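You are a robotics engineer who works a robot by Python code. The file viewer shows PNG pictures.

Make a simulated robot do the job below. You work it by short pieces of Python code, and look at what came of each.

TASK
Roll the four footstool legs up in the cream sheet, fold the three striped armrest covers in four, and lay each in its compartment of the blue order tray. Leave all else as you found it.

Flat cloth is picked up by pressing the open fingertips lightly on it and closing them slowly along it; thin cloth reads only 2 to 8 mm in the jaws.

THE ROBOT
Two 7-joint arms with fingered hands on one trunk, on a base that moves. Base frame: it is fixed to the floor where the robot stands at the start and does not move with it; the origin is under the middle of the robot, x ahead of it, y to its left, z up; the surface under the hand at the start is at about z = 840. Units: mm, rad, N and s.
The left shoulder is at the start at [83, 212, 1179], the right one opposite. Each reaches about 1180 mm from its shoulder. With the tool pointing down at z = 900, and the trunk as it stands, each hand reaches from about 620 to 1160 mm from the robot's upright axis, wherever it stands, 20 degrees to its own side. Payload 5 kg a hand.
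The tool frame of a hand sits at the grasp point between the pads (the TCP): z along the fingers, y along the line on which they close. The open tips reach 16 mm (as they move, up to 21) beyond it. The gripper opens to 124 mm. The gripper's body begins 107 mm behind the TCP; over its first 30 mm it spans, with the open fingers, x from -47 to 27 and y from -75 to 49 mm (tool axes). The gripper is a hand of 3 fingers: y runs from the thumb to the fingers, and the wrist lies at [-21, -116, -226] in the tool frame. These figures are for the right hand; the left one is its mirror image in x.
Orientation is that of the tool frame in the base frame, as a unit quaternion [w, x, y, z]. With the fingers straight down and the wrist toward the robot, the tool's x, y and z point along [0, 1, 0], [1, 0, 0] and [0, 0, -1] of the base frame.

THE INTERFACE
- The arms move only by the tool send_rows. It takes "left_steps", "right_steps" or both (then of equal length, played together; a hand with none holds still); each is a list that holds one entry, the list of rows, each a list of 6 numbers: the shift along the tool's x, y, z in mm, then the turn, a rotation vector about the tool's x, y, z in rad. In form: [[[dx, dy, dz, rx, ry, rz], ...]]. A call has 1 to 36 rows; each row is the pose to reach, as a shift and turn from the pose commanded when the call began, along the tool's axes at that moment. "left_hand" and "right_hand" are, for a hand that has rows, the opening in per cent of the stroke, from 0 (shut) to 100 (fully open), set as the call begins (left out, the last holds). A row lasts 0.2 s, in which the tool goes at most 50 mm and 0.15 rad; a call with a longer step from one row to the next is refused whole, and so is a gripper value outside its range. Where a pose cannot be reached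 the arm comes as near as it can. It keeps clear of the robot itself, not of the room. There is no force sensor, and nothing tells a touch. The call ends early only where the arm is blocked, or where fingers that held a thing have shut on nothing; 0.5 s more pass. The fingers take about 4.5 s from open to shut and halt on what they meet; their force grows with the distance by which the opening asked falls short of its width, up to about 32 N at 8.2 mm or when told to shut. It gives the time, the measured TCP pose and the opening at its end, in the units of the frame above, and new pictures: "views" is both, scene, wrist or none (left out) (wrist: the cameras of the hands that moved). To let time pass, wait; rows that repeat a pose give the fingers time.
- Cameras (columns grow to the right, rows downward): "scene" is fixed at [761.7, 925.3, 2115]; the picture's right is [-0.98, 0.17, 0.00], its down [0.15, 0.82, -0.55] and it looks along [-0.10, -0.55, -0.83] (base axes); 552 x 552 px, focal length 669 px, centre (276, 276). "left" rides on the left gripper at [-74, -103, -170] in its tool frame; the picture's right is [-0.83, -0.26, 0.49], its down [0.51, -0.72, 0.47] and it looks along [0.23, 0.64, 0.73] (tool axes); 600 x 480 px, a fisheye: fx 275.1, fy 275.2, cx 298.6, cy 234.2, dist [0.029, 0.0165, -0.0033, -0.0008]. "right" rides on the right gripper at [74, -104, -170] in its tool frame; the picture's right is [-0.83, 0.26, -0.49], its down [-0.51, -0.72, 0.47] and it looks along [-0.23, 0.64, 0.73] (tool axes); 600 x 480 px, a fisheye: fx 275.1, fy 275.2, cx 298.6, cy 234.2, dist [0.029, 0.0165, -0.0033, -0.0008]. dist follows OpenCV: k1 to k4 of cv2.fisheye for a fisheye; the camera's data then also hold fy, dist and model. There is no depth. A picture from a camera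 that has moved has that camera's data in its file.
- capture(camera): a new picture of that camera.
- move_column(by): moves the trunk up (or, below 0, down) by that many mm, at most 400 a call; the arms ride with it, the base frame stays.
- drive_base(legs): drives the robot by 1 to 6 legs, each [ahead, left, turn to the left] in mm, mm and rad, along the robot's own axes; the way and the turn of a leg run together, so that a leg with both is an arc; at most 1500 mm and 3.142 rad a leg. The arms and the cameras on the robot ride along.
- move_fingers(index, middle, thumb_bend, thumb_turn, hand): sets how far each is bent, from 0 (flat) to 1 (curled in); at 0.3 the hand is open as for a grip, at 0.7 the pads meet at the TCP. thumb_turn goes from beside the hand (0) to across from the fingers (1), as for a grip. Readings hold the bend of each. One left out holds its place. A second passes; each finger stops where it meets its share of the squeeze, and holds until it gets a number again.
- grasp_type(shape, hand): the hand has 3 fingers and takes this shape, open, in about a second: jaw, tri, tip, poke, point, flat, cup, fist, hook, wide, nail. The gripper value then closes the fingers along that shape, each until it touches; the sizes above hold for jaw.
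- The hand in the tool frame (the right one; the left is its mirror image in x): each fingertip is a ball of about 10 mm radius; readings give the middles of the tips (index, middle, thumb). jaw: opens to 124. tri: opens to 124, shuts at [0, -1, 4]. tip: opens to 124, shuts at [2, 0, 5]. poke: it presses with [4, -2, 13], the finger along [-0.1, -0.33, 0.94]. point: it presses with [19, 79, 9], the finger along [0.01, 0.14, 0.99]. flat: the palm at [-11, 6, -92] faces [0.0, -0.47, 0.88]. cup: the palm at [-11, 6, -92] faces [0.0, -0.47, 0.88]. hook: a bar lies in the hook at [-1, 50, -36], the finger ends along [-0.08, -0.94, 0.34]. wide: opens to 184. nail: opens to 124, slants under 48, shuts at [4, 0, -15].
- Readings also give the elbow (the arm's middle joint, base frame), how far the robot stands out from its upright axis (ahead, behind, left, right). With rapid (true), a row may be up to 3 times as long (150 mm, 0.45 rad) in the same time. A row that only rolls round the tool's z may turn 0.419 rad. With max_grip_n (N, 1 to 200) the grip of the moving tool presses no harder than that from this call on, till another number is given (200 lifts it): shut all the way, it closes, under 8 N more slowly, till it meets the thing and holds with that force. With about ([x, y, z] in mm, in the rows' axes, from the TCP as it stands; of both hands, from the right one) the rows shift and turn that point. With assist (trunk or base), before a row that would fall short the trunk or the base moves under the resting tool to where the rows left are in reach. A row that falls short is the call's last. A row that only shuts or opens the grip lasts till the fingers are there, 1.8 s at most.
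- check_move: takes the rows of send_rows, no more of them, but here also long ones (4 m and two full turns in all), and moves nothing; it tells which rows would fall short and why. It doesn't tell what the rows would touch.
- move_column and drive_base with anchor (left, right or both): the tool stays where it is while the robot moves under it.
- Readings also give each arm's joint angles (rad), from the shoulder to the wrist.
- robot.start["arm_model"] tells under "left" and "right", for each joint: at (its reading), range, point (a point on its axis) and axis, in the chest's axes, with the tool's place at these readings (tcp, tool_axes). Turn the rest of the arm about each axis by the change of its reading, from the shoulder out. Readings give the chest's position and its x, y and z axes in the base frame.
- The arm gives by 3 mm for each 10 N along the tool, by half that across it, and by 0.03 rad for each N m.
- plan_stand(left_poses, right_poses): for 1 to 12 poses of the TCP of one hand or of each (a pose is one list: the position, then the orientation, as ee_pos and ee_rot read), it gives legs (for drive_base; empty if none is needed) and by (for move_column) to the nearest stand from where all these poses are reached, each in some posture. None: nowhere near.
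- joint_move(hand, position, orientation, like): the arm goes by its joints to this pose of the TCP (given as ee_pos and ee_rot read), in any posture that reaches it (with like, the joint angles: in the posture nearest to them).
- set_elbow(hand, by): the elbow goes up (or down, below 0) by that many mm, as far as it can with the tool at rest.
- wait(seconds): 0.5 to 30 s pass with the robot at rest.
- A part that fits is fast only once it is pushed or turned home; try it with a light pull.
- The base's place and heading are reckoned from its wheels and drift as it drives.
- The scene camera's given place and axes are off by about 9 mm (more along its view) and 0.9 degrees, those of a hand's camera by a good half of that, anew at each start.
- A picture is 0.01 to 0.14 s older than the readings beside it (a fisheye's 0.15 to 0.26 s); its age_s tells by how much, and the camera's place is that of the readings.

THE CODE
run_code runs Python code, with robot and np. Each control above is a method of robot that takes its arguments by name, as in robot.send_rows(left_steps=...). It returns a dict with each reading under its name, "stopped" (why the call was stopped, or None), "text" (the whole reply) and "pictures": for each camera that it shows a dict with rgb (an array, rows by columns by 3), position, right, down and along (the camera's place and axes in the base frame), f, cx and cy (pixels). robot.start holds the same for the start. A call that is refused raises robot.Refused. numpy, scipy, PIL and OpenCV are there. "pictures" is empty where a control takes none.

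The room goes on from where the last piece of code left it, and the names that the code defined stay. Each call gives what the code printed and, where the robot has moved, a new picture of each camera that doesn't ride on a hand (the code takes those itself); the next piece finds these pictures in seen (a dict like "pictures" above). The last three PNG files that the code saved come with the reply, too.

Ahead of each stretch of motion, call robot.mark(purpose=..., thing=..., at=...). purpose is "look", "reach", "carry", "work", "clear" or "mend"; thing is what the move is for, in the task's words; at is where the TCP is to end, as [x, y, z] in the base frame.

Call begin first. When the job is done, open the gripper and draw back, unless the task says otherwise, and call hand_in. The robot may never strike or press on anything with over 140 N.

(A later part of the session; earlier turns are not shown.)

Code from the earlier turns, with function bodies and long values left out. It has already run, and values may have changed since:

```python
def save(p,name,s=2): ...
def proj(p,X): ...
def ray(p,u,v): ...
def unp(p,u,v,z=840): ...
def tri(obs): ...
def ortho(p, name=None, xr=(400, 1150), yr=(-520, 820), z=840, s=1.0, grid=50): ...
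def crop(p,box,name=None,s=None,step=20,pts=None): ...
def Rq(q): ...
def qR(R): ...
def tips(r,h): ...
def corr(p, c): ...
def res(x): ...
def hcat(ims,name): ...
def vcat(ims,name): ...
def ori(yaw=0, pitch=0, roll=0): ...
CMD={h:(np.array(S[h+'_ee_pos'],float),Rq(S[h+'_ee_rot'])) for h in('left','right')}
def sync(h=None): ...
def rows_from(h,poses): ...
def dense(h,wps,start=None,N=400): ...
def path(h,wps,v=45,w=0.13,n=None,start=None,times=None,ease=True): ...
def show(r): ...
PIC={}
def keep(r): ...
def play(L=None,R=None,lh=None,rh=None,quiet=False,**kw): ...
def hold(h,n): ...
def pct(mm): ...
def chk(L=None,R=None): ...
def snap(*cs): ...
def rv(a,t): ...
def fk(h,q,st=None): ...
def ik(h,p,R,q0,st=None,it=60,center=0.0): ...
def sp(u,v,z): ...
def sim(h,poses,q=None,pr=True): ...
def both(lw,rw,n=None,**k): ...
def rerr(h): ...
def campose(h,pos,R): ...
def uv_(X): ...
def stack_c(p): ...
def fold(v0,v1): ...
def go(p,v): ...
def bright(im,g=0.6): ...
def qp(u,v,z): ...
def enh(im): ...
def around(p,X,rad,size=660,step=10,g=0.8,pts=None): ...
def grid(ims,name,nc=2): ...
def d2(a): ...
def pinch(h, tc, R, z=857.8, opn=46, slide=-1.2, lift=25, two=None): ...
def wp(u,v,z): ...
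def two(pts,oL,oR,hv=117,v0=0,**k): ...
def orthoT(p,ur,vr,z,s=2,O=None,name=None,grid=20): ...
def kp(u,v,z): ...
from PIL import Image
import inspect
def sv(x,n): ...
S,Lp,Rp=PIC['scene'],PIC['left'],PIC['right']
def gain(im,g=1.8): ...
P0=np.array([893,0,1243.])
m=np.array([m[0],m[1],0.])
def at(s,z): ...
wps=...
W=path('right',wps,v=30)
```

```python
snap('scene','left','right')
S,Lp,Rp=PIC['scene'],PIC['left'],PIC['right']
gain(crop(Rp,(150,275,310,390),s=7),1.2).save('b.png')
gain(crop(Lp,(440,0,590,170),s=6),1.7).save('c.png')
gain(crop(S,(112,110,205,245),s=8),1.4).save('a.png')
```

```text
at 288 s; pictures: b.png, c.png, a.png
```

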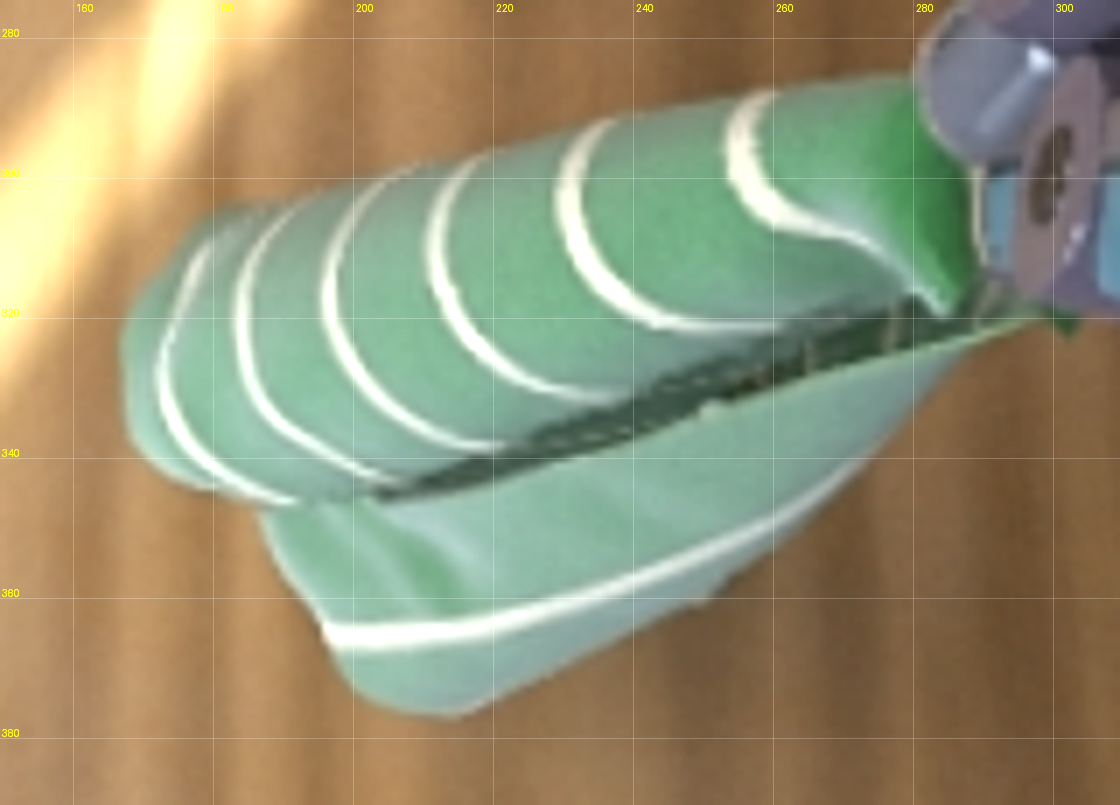

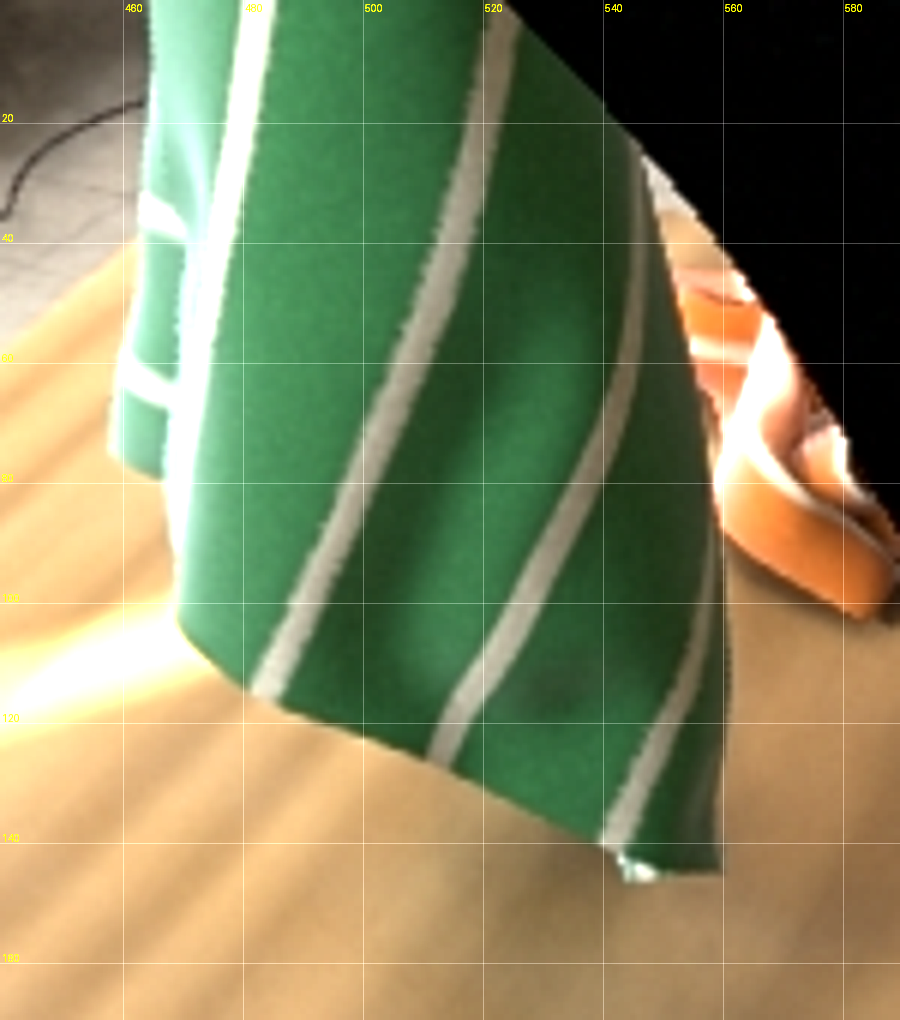

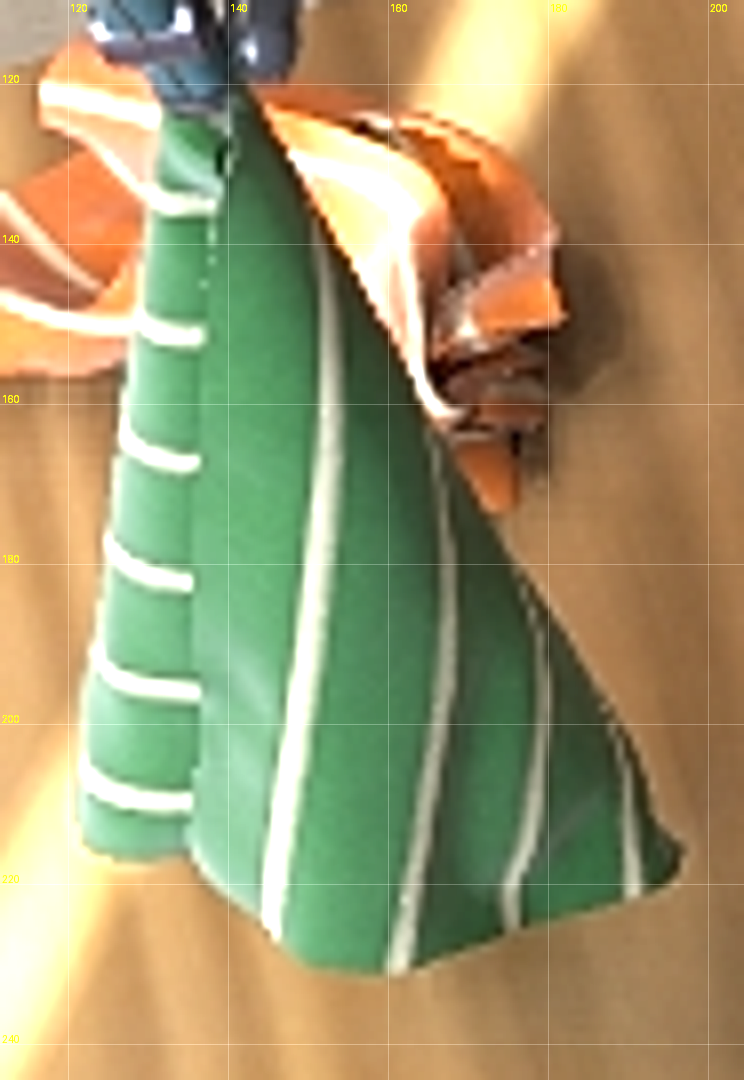

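```python
robot.mark(purpose='work',thing='green armrest cover',at=[662,-296,895])
W=path('right',wps,v=30)
r=play(R=W,views='both')
snap('scene','left','right')
S,Lp,Rp=PIC['scene'],PIC['left'],PIC['right']
ortho(S,'a.png',xr=(540,1100),yr=(-420,220),z=850,s=1.6)
Image.fromarray(Lp['rgb']).resize((1200,960),Image.LANCZOS).save('l.png')
Image.fromarray(Rp['rgb']).resize((1200,960),Image.LANCZOS).save('r.png')
```

```text
t 292.4 stopped: None
  left [799.6, 299.3, 1010.0] err [-0.4 -0.7  0. ] rot err 0.004 w 57.4 J [ 2.12  1.07 -1.45  1.82  1.23 -1.15  0.63] elb [ 344.  614. 1183.]
  right [663.1, -296.3, 895.4] err [ 1.  -0.8  0.4] rot err 0.005 w 0.0 J [ 2.56  0.76 -2.26  2.01 -1.74  1.68 -0.48] elb [ 423. -522. 1313.]
at 293 s; pictures: scene, a.png, l.png, r.png
```

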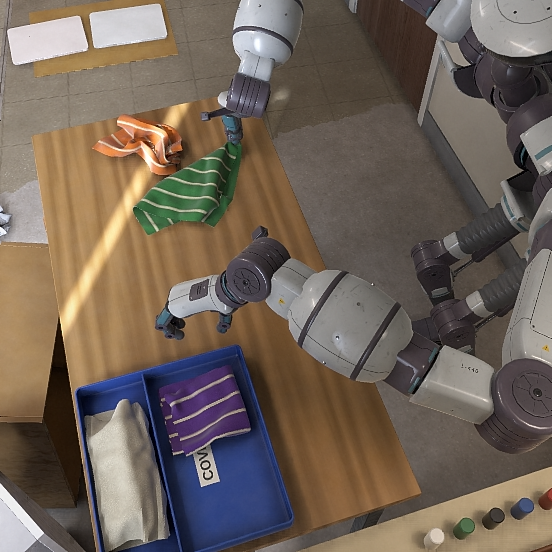

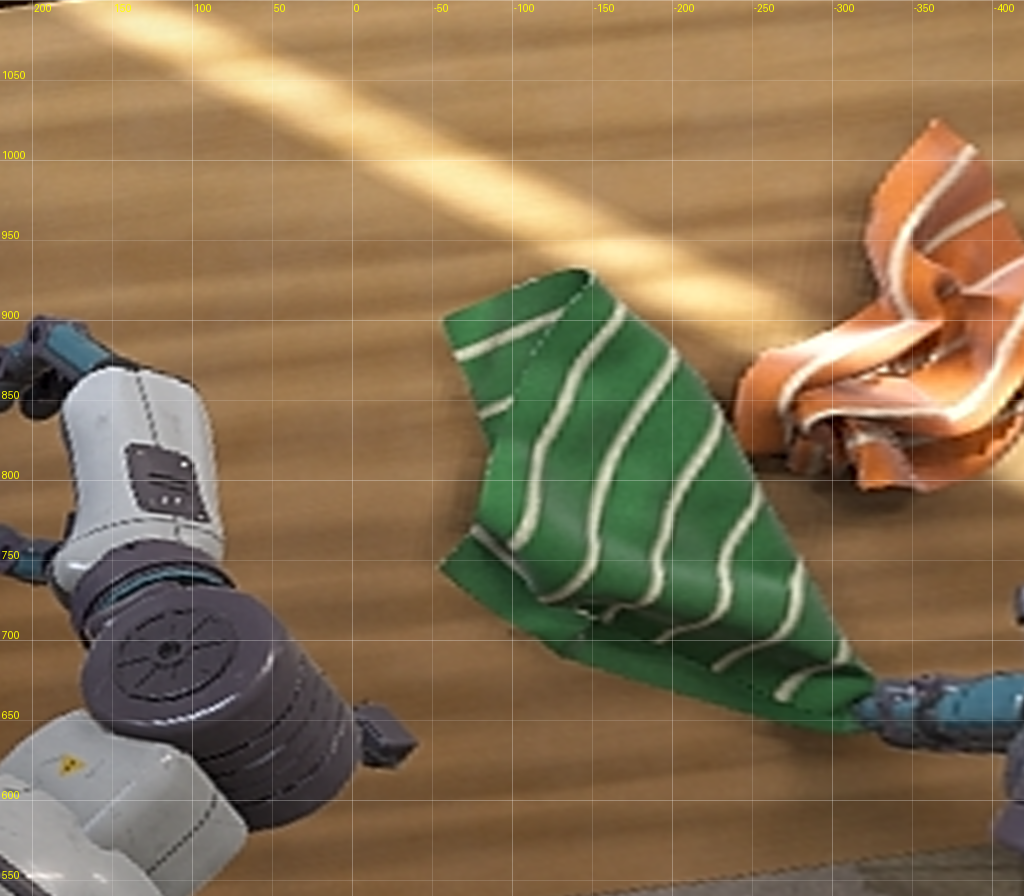

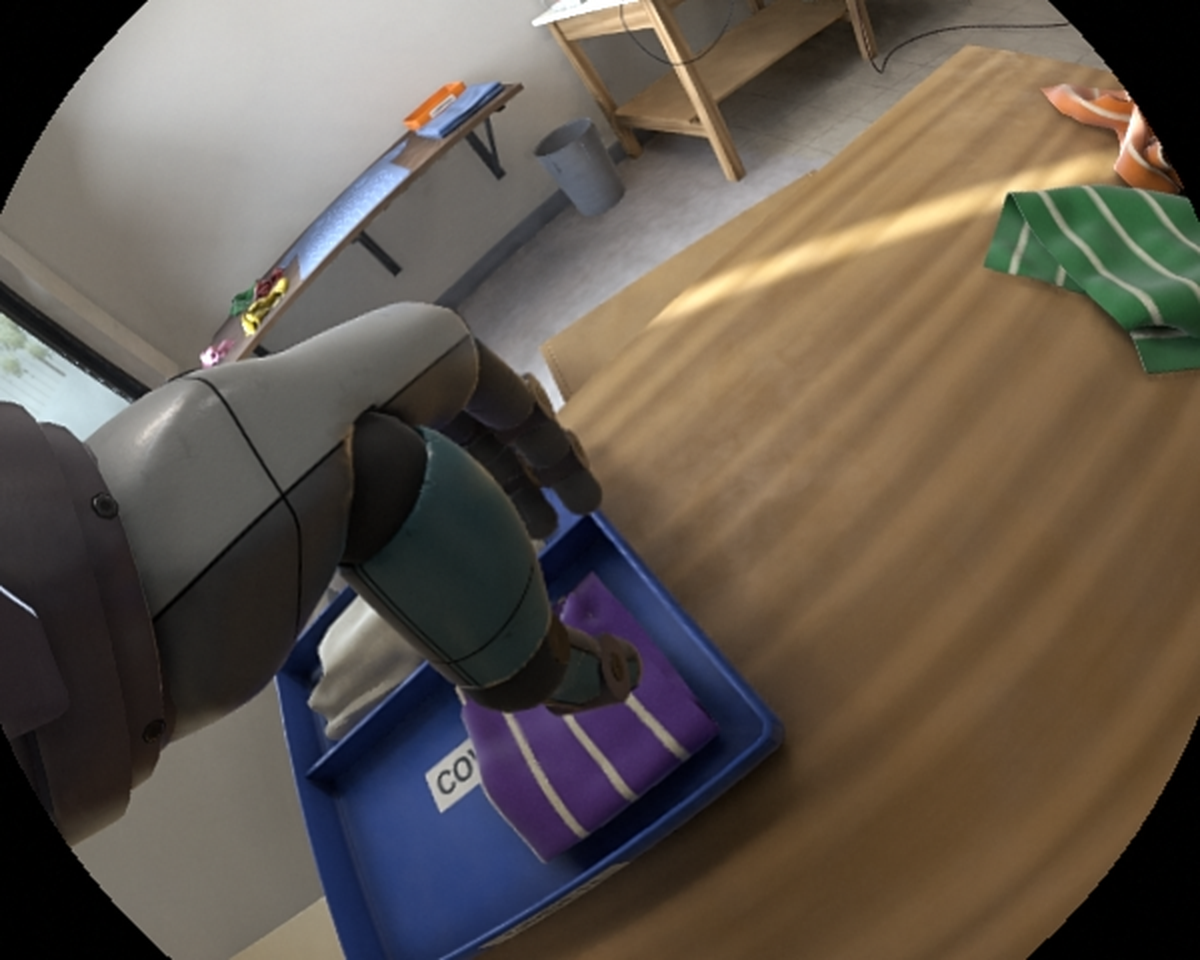

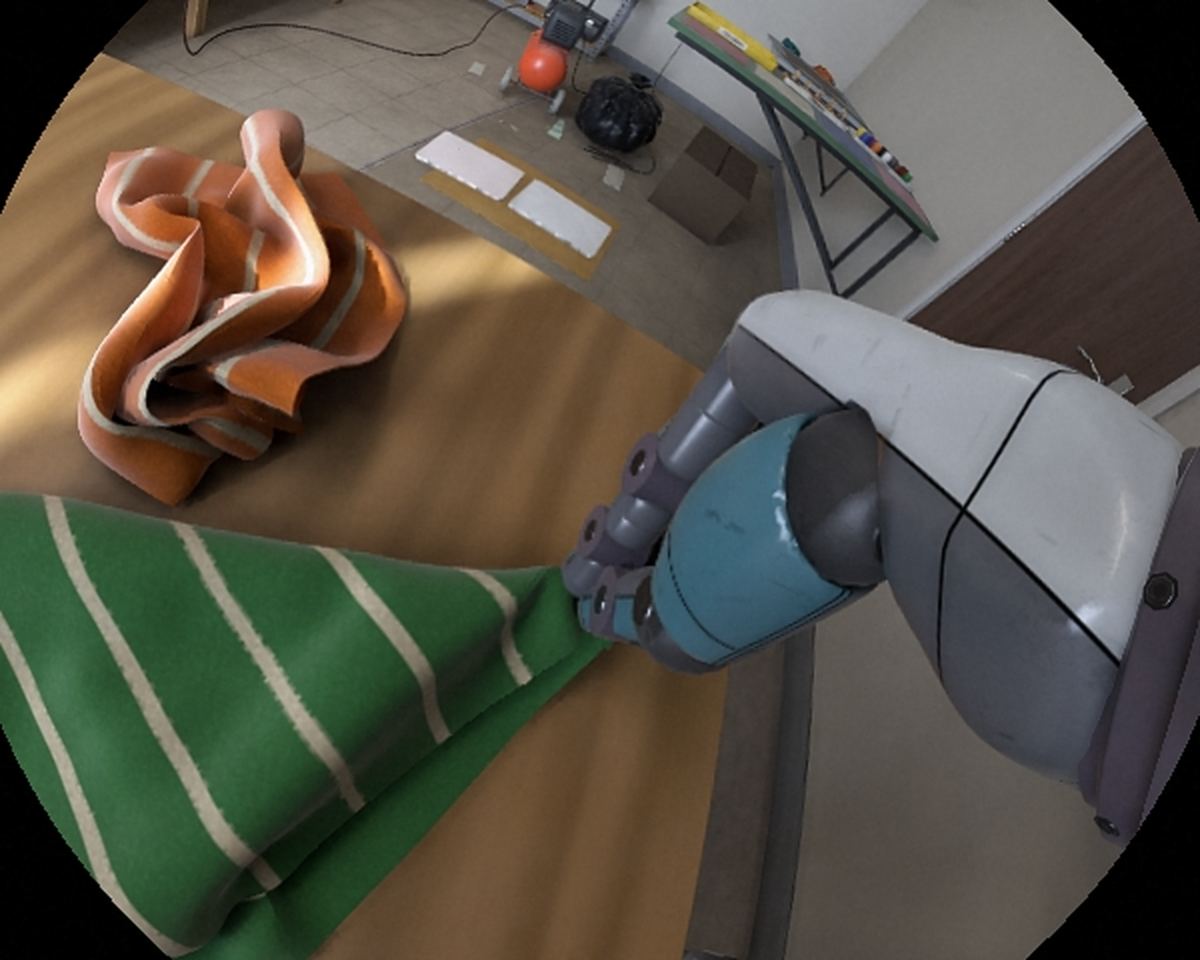

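```python
print('B',tri([(S,214,227),(Lp,572,187)]) , unp(Lp,572,187,844))
print('E',unp(Lp,493,133,844))
a=crop(S,(185,185,240,235),s=16); a.save('a.png')
gain(crop(Lp,(530,130,600,200),s=12),1.4).save('b.png')
for yaw in (-110,-125):
    W=path('left',[(np.array([770,-20,950]),ori(yaw,0)),(np.array([738,-75,860]),ori(yaw,0))])
    print(yaw,len(W)); chk(L=W)
    sim('left',W[::3]+[W[-1]])
```

```text
B (array([743.9, -48.5, 853.7]), array([0.9, 0.9])) [746.04000787 -56.02049671 844.        ]
E [900.10376223 -62.84702888 844.        ]
-110 18
every row is in reach
left fingertips at the last pose, as now bent (base frame): [[717.0, -108.0, 855.0], [740.0, -117.0, 855.0], [751.0, -38.0, 857.0]]
left max err 0.2 0.000 lowest elbow [ 524.  375. 1083.] end q [ 1.89  0.42 -1.42  1.42  1.9  -1.22 -1.03] end elbow [ 524.  375. 1083.]
-125 20
every row is in reach
left fingertips at the last pose, as now bent (base frame): [[709.0, -102.0, 855.0], [729.0, -116.0, 855.0], [761.0, -42.0, 857.0]]
left max err 0.2 0.000 lowest elbow [ 534.  345. 1084.] end q [ 1.9   0.36 -1.42  1.32  1.97 -1.39 -1.29] end elbow [ 534.  345. 1084.]
at 293 s; pictures: scene, a.png, b.png
```

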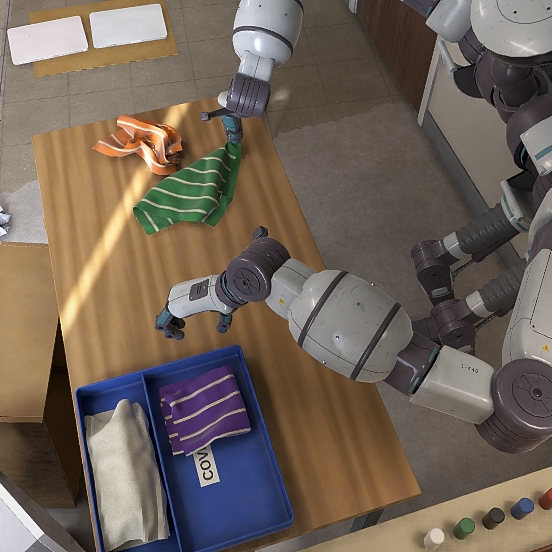

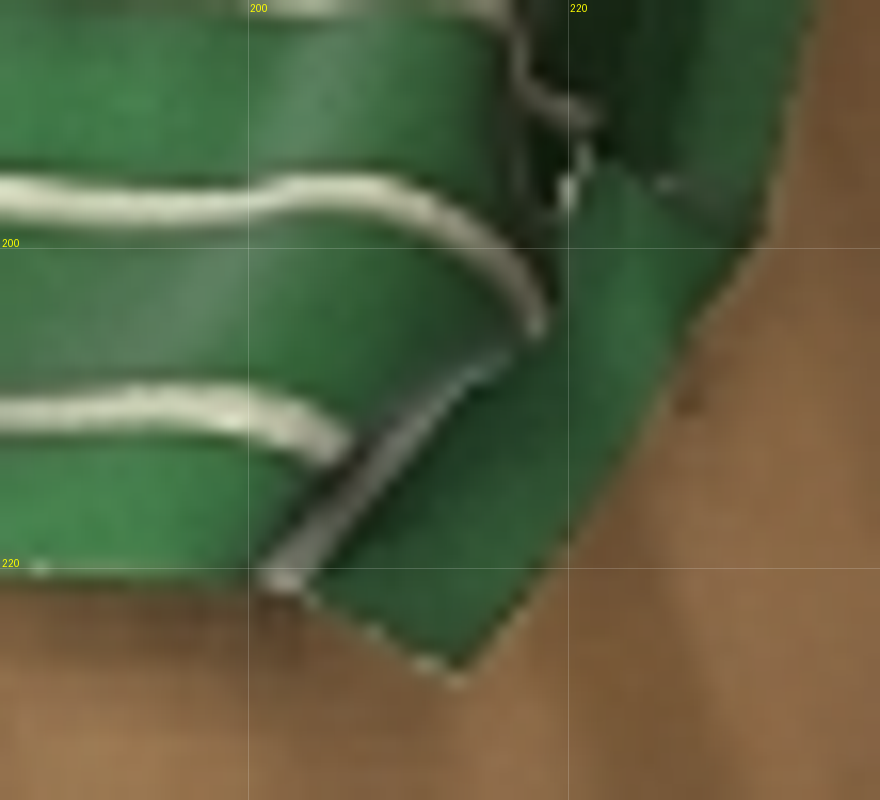

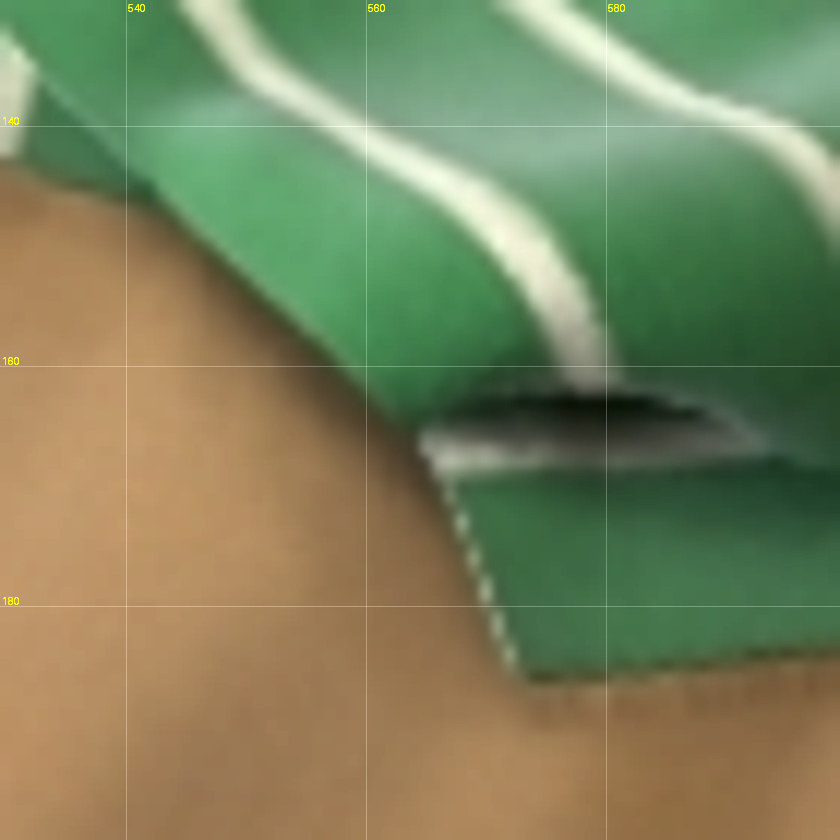

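```python
robot.mark(purpose='reach',thing='green armrest cover',at=[735,-72,860])
W=path('left',[(np.array([745,-45,925.]),ori(-122,0))])
r=play(L=W,lh=pct(40),views='both')
snap('left')
Lp=PIC['left']
Image.fromarray(Lp['rgb']).resize((1200,960),Image.LANCZOS).save('l.png')
ortho(Lp,'a.png',xr=(660,820),yr=(-180,0),z=846,s=6,grid=20)
print(tips(r,'left'))
```

```text
t 296.4 stopped: None
  left [744.9, -45.0, 924.9] err [-0.1  0.  -0.1] rot err 0.002 w 39.2 J [ 1.95  0.41 -1.37  1.36  2.   -1.44 -1.22] elb [ 530.  371. 1112.]
  right [663.1, -295.9, 895.7] err [ 1.  -0.4  0.7] rot err 0.004 w 0.0 J [ 2.56  0.76 -2.26  2.01 -1.74  1.68 -0.48] elb [ 424. -521. 1313.]
[[722.40452617 -66.41612447 919.24639321]
 [742.48269357 -78.63054883 918.63399527]
 [761.52132884 -18.8228369  920.95949757]]
at 296 s; pictures: scene, l.png, a.png
```

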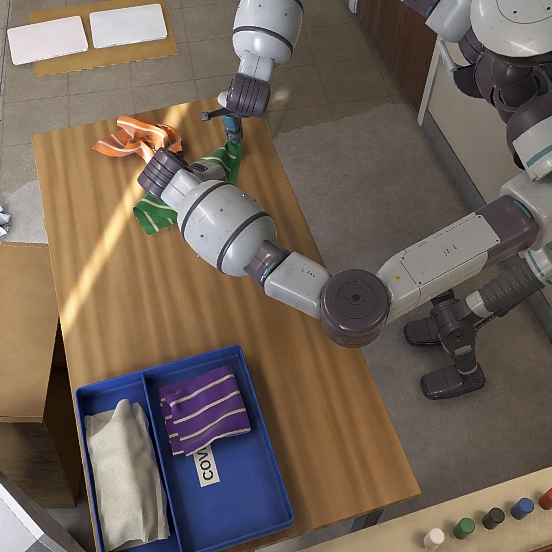

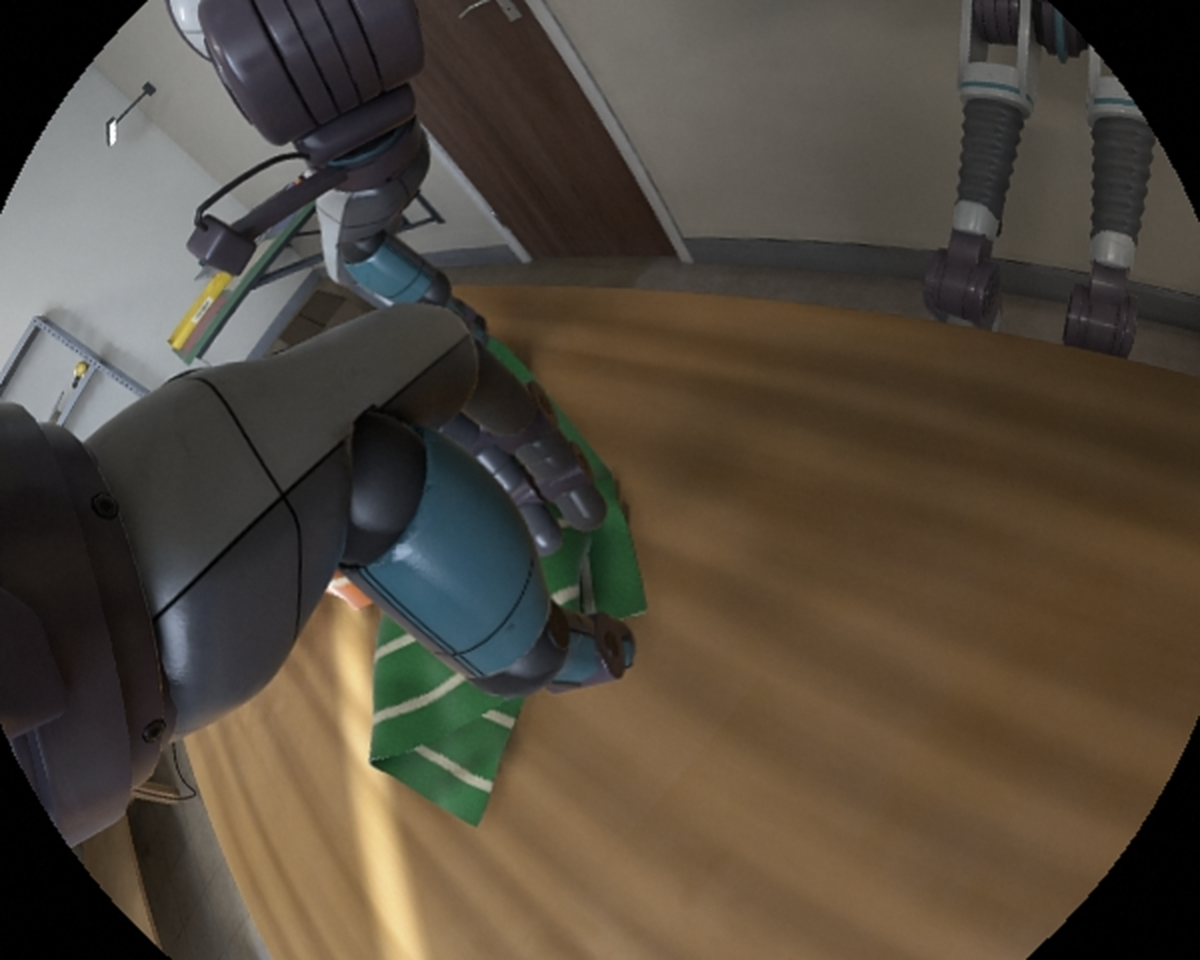

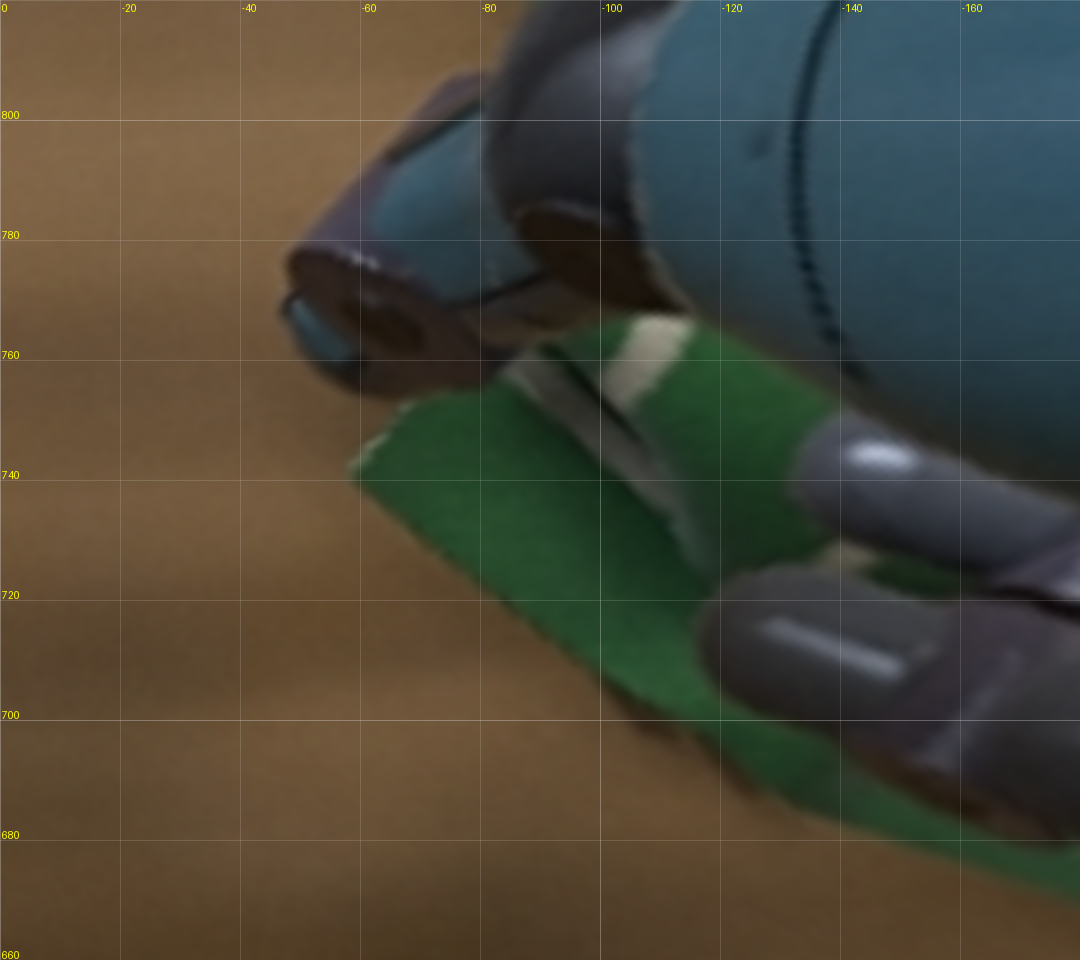

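```python
gain(crop(Lp,(260,230,335,320),s=11),1.7).save('a.png')
print('B',tri([(S,213.5,227.3),(Lp,323.5,306)]))
print('ridge end',tri([(S,215.5,207),(Lp,293,275)]))
for yaw in (-138,):
    W=path('left',[(np.array([738,-75,860]),ori(yaw,0))])
    print(yaw,len(W)); chk(L=W); sim('left',W)
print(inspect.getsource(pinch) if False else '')
import dis
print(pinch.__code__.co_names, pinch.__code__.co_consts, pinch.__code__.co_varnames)
```

```text
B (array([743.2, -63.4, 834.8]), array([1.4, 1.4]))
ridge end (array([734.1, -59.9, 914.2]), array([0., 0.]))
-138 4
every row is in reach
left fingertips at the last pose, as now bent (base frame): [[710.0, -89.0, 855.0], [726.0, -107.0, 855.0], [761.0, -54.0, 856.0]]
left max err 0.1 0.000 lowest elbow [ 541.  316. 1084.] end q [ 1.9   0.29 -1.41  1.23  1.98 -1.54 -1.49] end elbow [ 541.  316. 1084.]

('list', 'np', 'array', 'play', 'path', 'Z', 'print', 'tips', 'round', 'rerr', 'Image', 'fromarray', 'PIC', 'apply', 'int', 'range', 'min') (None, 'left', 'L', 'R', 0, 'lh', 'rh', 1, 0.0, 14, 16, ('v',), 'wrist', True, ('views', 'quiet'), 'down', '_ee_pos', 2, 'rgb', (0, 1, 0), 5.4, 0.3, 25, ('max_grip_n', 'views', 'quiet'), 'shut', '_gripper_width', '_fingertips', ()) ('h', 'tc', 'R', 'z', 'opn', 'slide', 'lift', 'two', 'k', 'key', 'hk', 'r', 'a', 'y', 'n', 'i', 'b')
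at 296 s; pictures: scene, a.png
```

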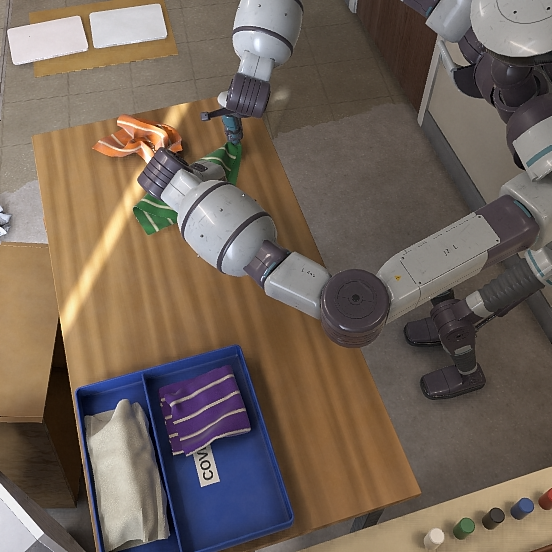

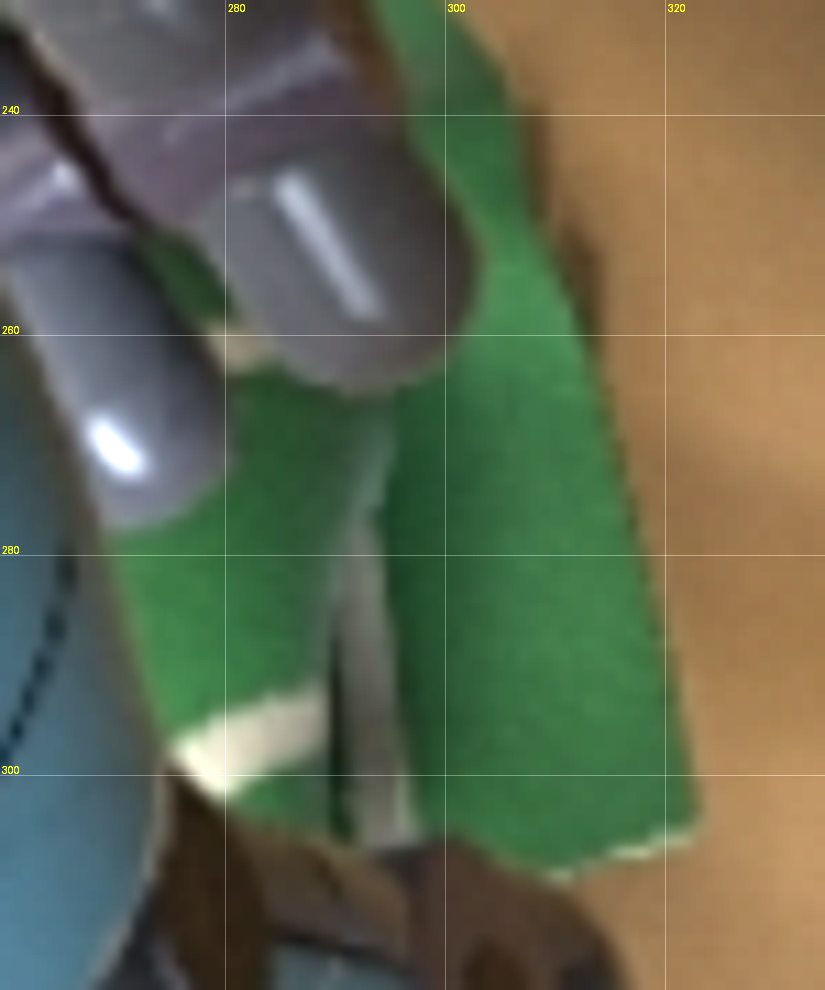

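```python
B=np.array([742,-57.5,0]); e1=np.array([-0.617,-0.787,0]); e2=np.array([0.787,-0.617,0])
tc=B+20*e1+13*e2
R=ori(-139,-0.5)
print(tc)
ims=pinch('left',tc[:2],R,z=858.0,opn=40,slide=1.0)
p=CMD['left'][0].copy()
r=play(L=path('left',[(p+np.array([-6,6,38.]),R)],v=12),views='both')
snap('left','right')
hcat(list(ims)+[Image.fromarray(PIC['left']['rgb'])]).save('a.png')
Image.fromarray(PIC['left']['rgb']).resize((1200,960),Image.LANCZOS).save('l.png')
```

```text
[739.891 -81.261   0.   ]
down [739.5, -82.2, 859.9] [854.3 856.1 855.9] [-0.0079  0.0018 -0.004 ]
shut [733.4, -87.3, 860.8] 0.0 [[-8.3, 6.5, 6.4], [15.8, 4.1, 6.0], [0.5, -7.8, 5.1]]
t 302.0 stopped: None
  left [728.8, -79.8, 896.3] err [0.2 0.1 0. ] rot err 0.004 w 0.0 J [ 1.93  0.3  -1.39  1.27  2.   -1.57 -1.45] elb [ 544.  317. 1101.]
  right [663.0, -295.7, 895.6] err [ 0.9 -0.2  0.6] rot err 0.004 w 0.0 J [ 2.55  0.76 -2.26  2.01 -1.74  1.68 -0.48] elb [ 424. -522. 1313.]
Traceback (most recent call last):
  File "code89", line 9, in <module>
    hcat(list(ims)+[Image.fromarray(PIC['left']['rgb'])]).save('a.png')
    ~~~~^^^^^^^^^^^^^^^^^^^^^^^^^^^^^^^^^^^^^^^^^^^^^^^^^
TypeError: hcat() missing 1 required positional argument: 'name'
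at 302 s; pictures: scene
```

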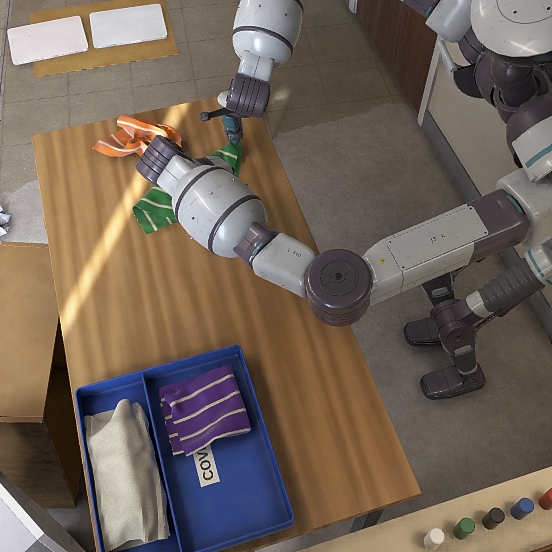

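```python
snap('left','right')
hcat([i.crop((200,180,400,400)).resize((600,660),Image.LANCZOS) for i in list(ims)+[Image.fromarray(PIC['left']['rgb'])]],'a.png')
Image.fromarray(PIC['left']['rgb']).resize((1200,960),Image.LANCZOS).save('l.png')
Image.fromarray(PIC['right']['rgb']).resize((1200,960),Image.LANCZOS).save('r.png')
```

```text
at 304 s; pictures: a.png, l.png, r.png
```

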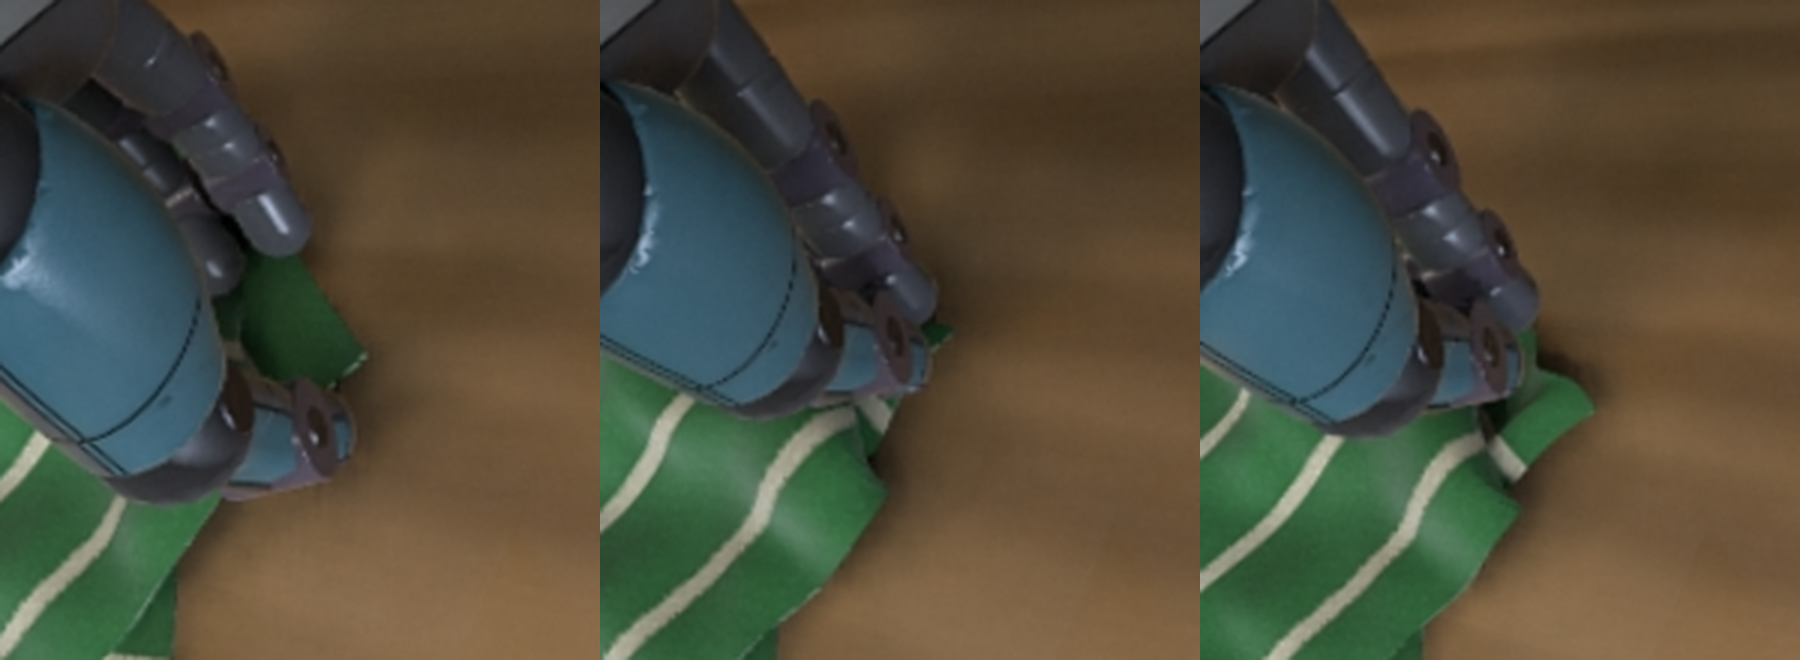

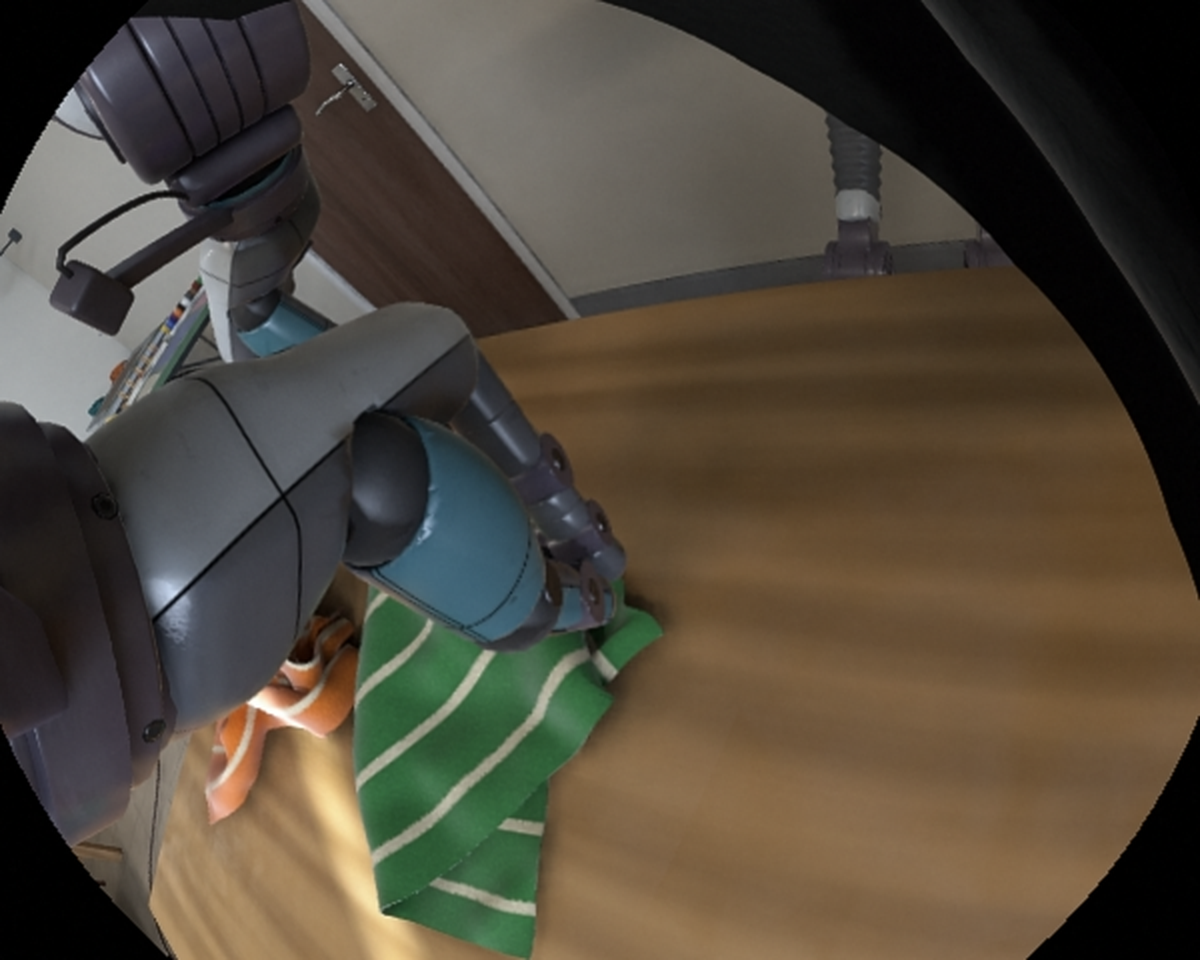

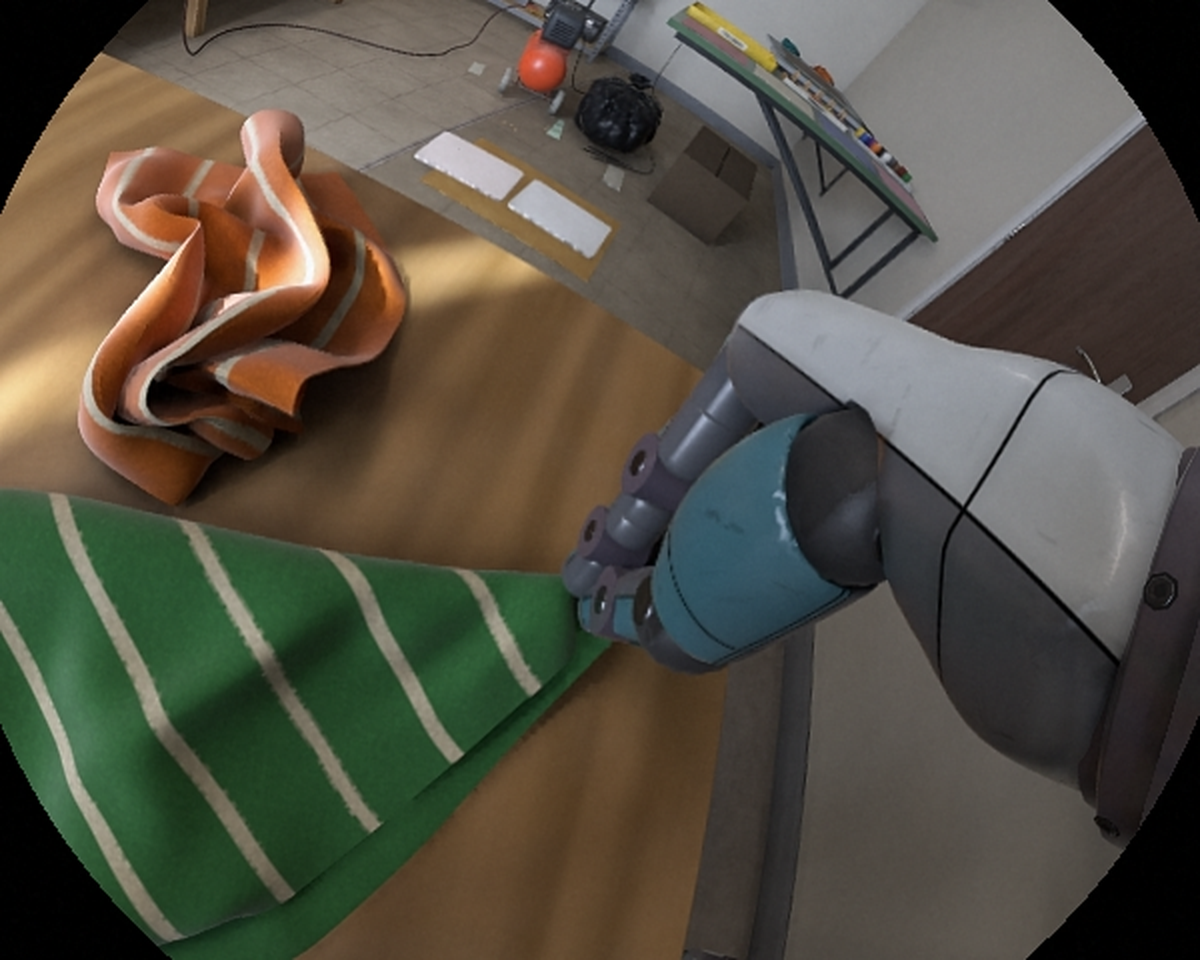

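```python
Lp2=PIC['left']
gain(crop(Lp2,(250,270,345,400),s=8),1.5).save('a.png')
ortho(Lp2,'b.png',xr=(680,840),yr=(-160,-20),z=846,s=6,grid=20)
print(Lp2['position'])
for n,(u,v) in dict(B=(331,316),D=(305.5,351),s=(305,337)).items():
    print(n,[unp(Lp2,u,v,z).round(0) for z in (845,855,865)])
```

```text
[ 758.62366645   44.57192136 1069.81398009]
B [array([734., -64., 845.]), array([735., -59., 855.]), array([736., -55., 865.])]
D [array([771., -76., 845.]), array([770., -71., 855.]), array([770., -65., 865.])]
s [array([759., -82., 845.]), array([759., -76., 855.]), array([759., -71., 865.])]
at 304 s; pictures: a.png, b.png
```

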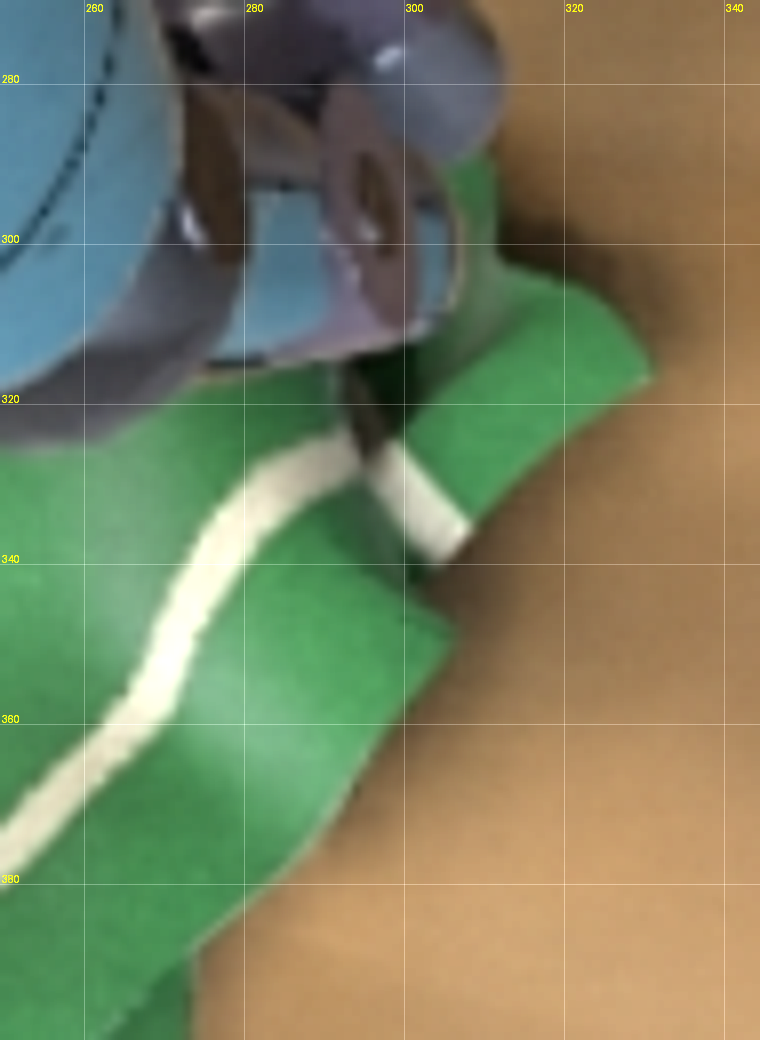

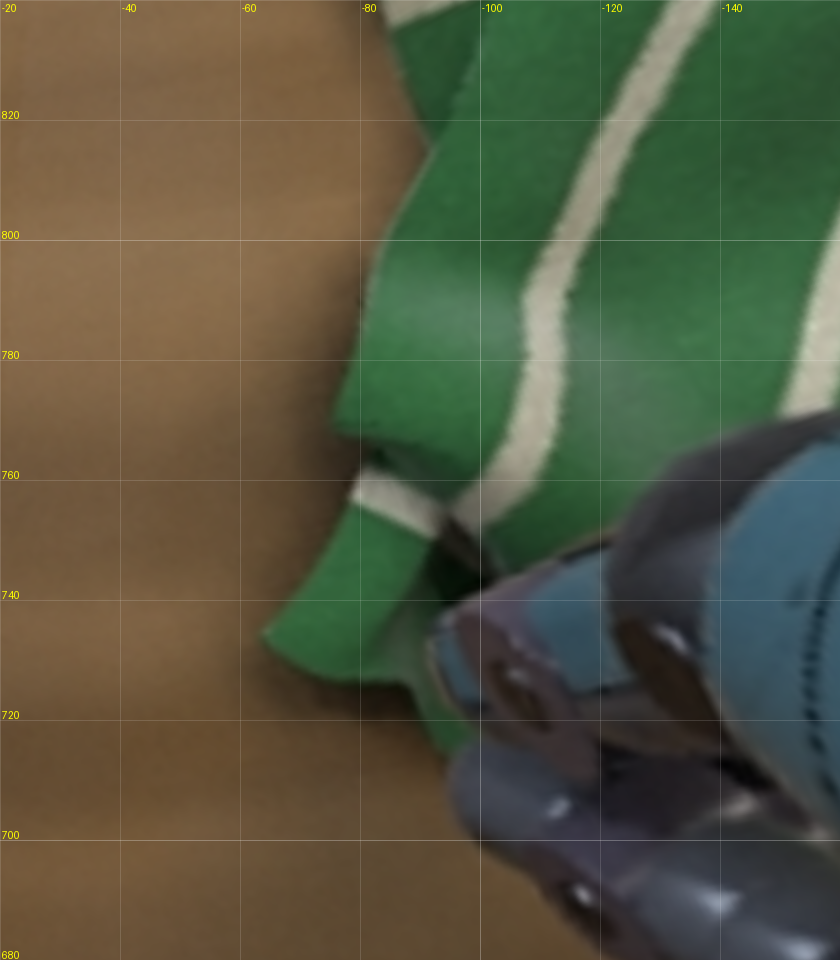

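```python
robot.mark(purpose='mend',thing='green armrest cover',at=[725,-92,858])
tc=B+25*e1+14*e2
R=ori(-138,0.6,-2)
pr,Rr=CMD['right']
pl=CMD['left'][0]
Lw,Rw=both([(np.array([tc[0],tc[1],893.]),R)],[(pr+np.array([6,20,-10.]),Rr)],n=7)
r=play(L=Lw,R=Rw,lh=pct(50),views='wrist')
snap('left')
Lp3=PIC['left']
ortho(Lp3,'b.png',xr=(680,840),yr=(-160,-20),z=846,s=6,grid=20)
print(tips(r,'left').round(1))
gain(crop(Lp3,(240,230,350,370),s=7),1.5).save('a.png')
```

```text
t 306.5 stopped: None
  left [736.9, -86.1, 893.1] err [-0.7 -0.3  0.1] rot err 0.005 w 49.2 J [ 1.93  0.26 -1.39  1.19  2.02 -1.6  -1.45] elb [ 548.  299. 1099.]
  right [668.8, -276.0, 885.3] err [ 0.7 -0.5  0.3] rot err 0.003 w 0.0 J [ 2.52  0.72 -2.24  1.99 -1.73  1.67 -0.45] elb [ 440. -505. 1308.]
[[ 705.3 -103.2  888.6]
 [ 720.7 -120.8  887.6]
 [ 763.4  -61.5  887.6]]
at 306 s; pictures: scene, b.png, a.png
```

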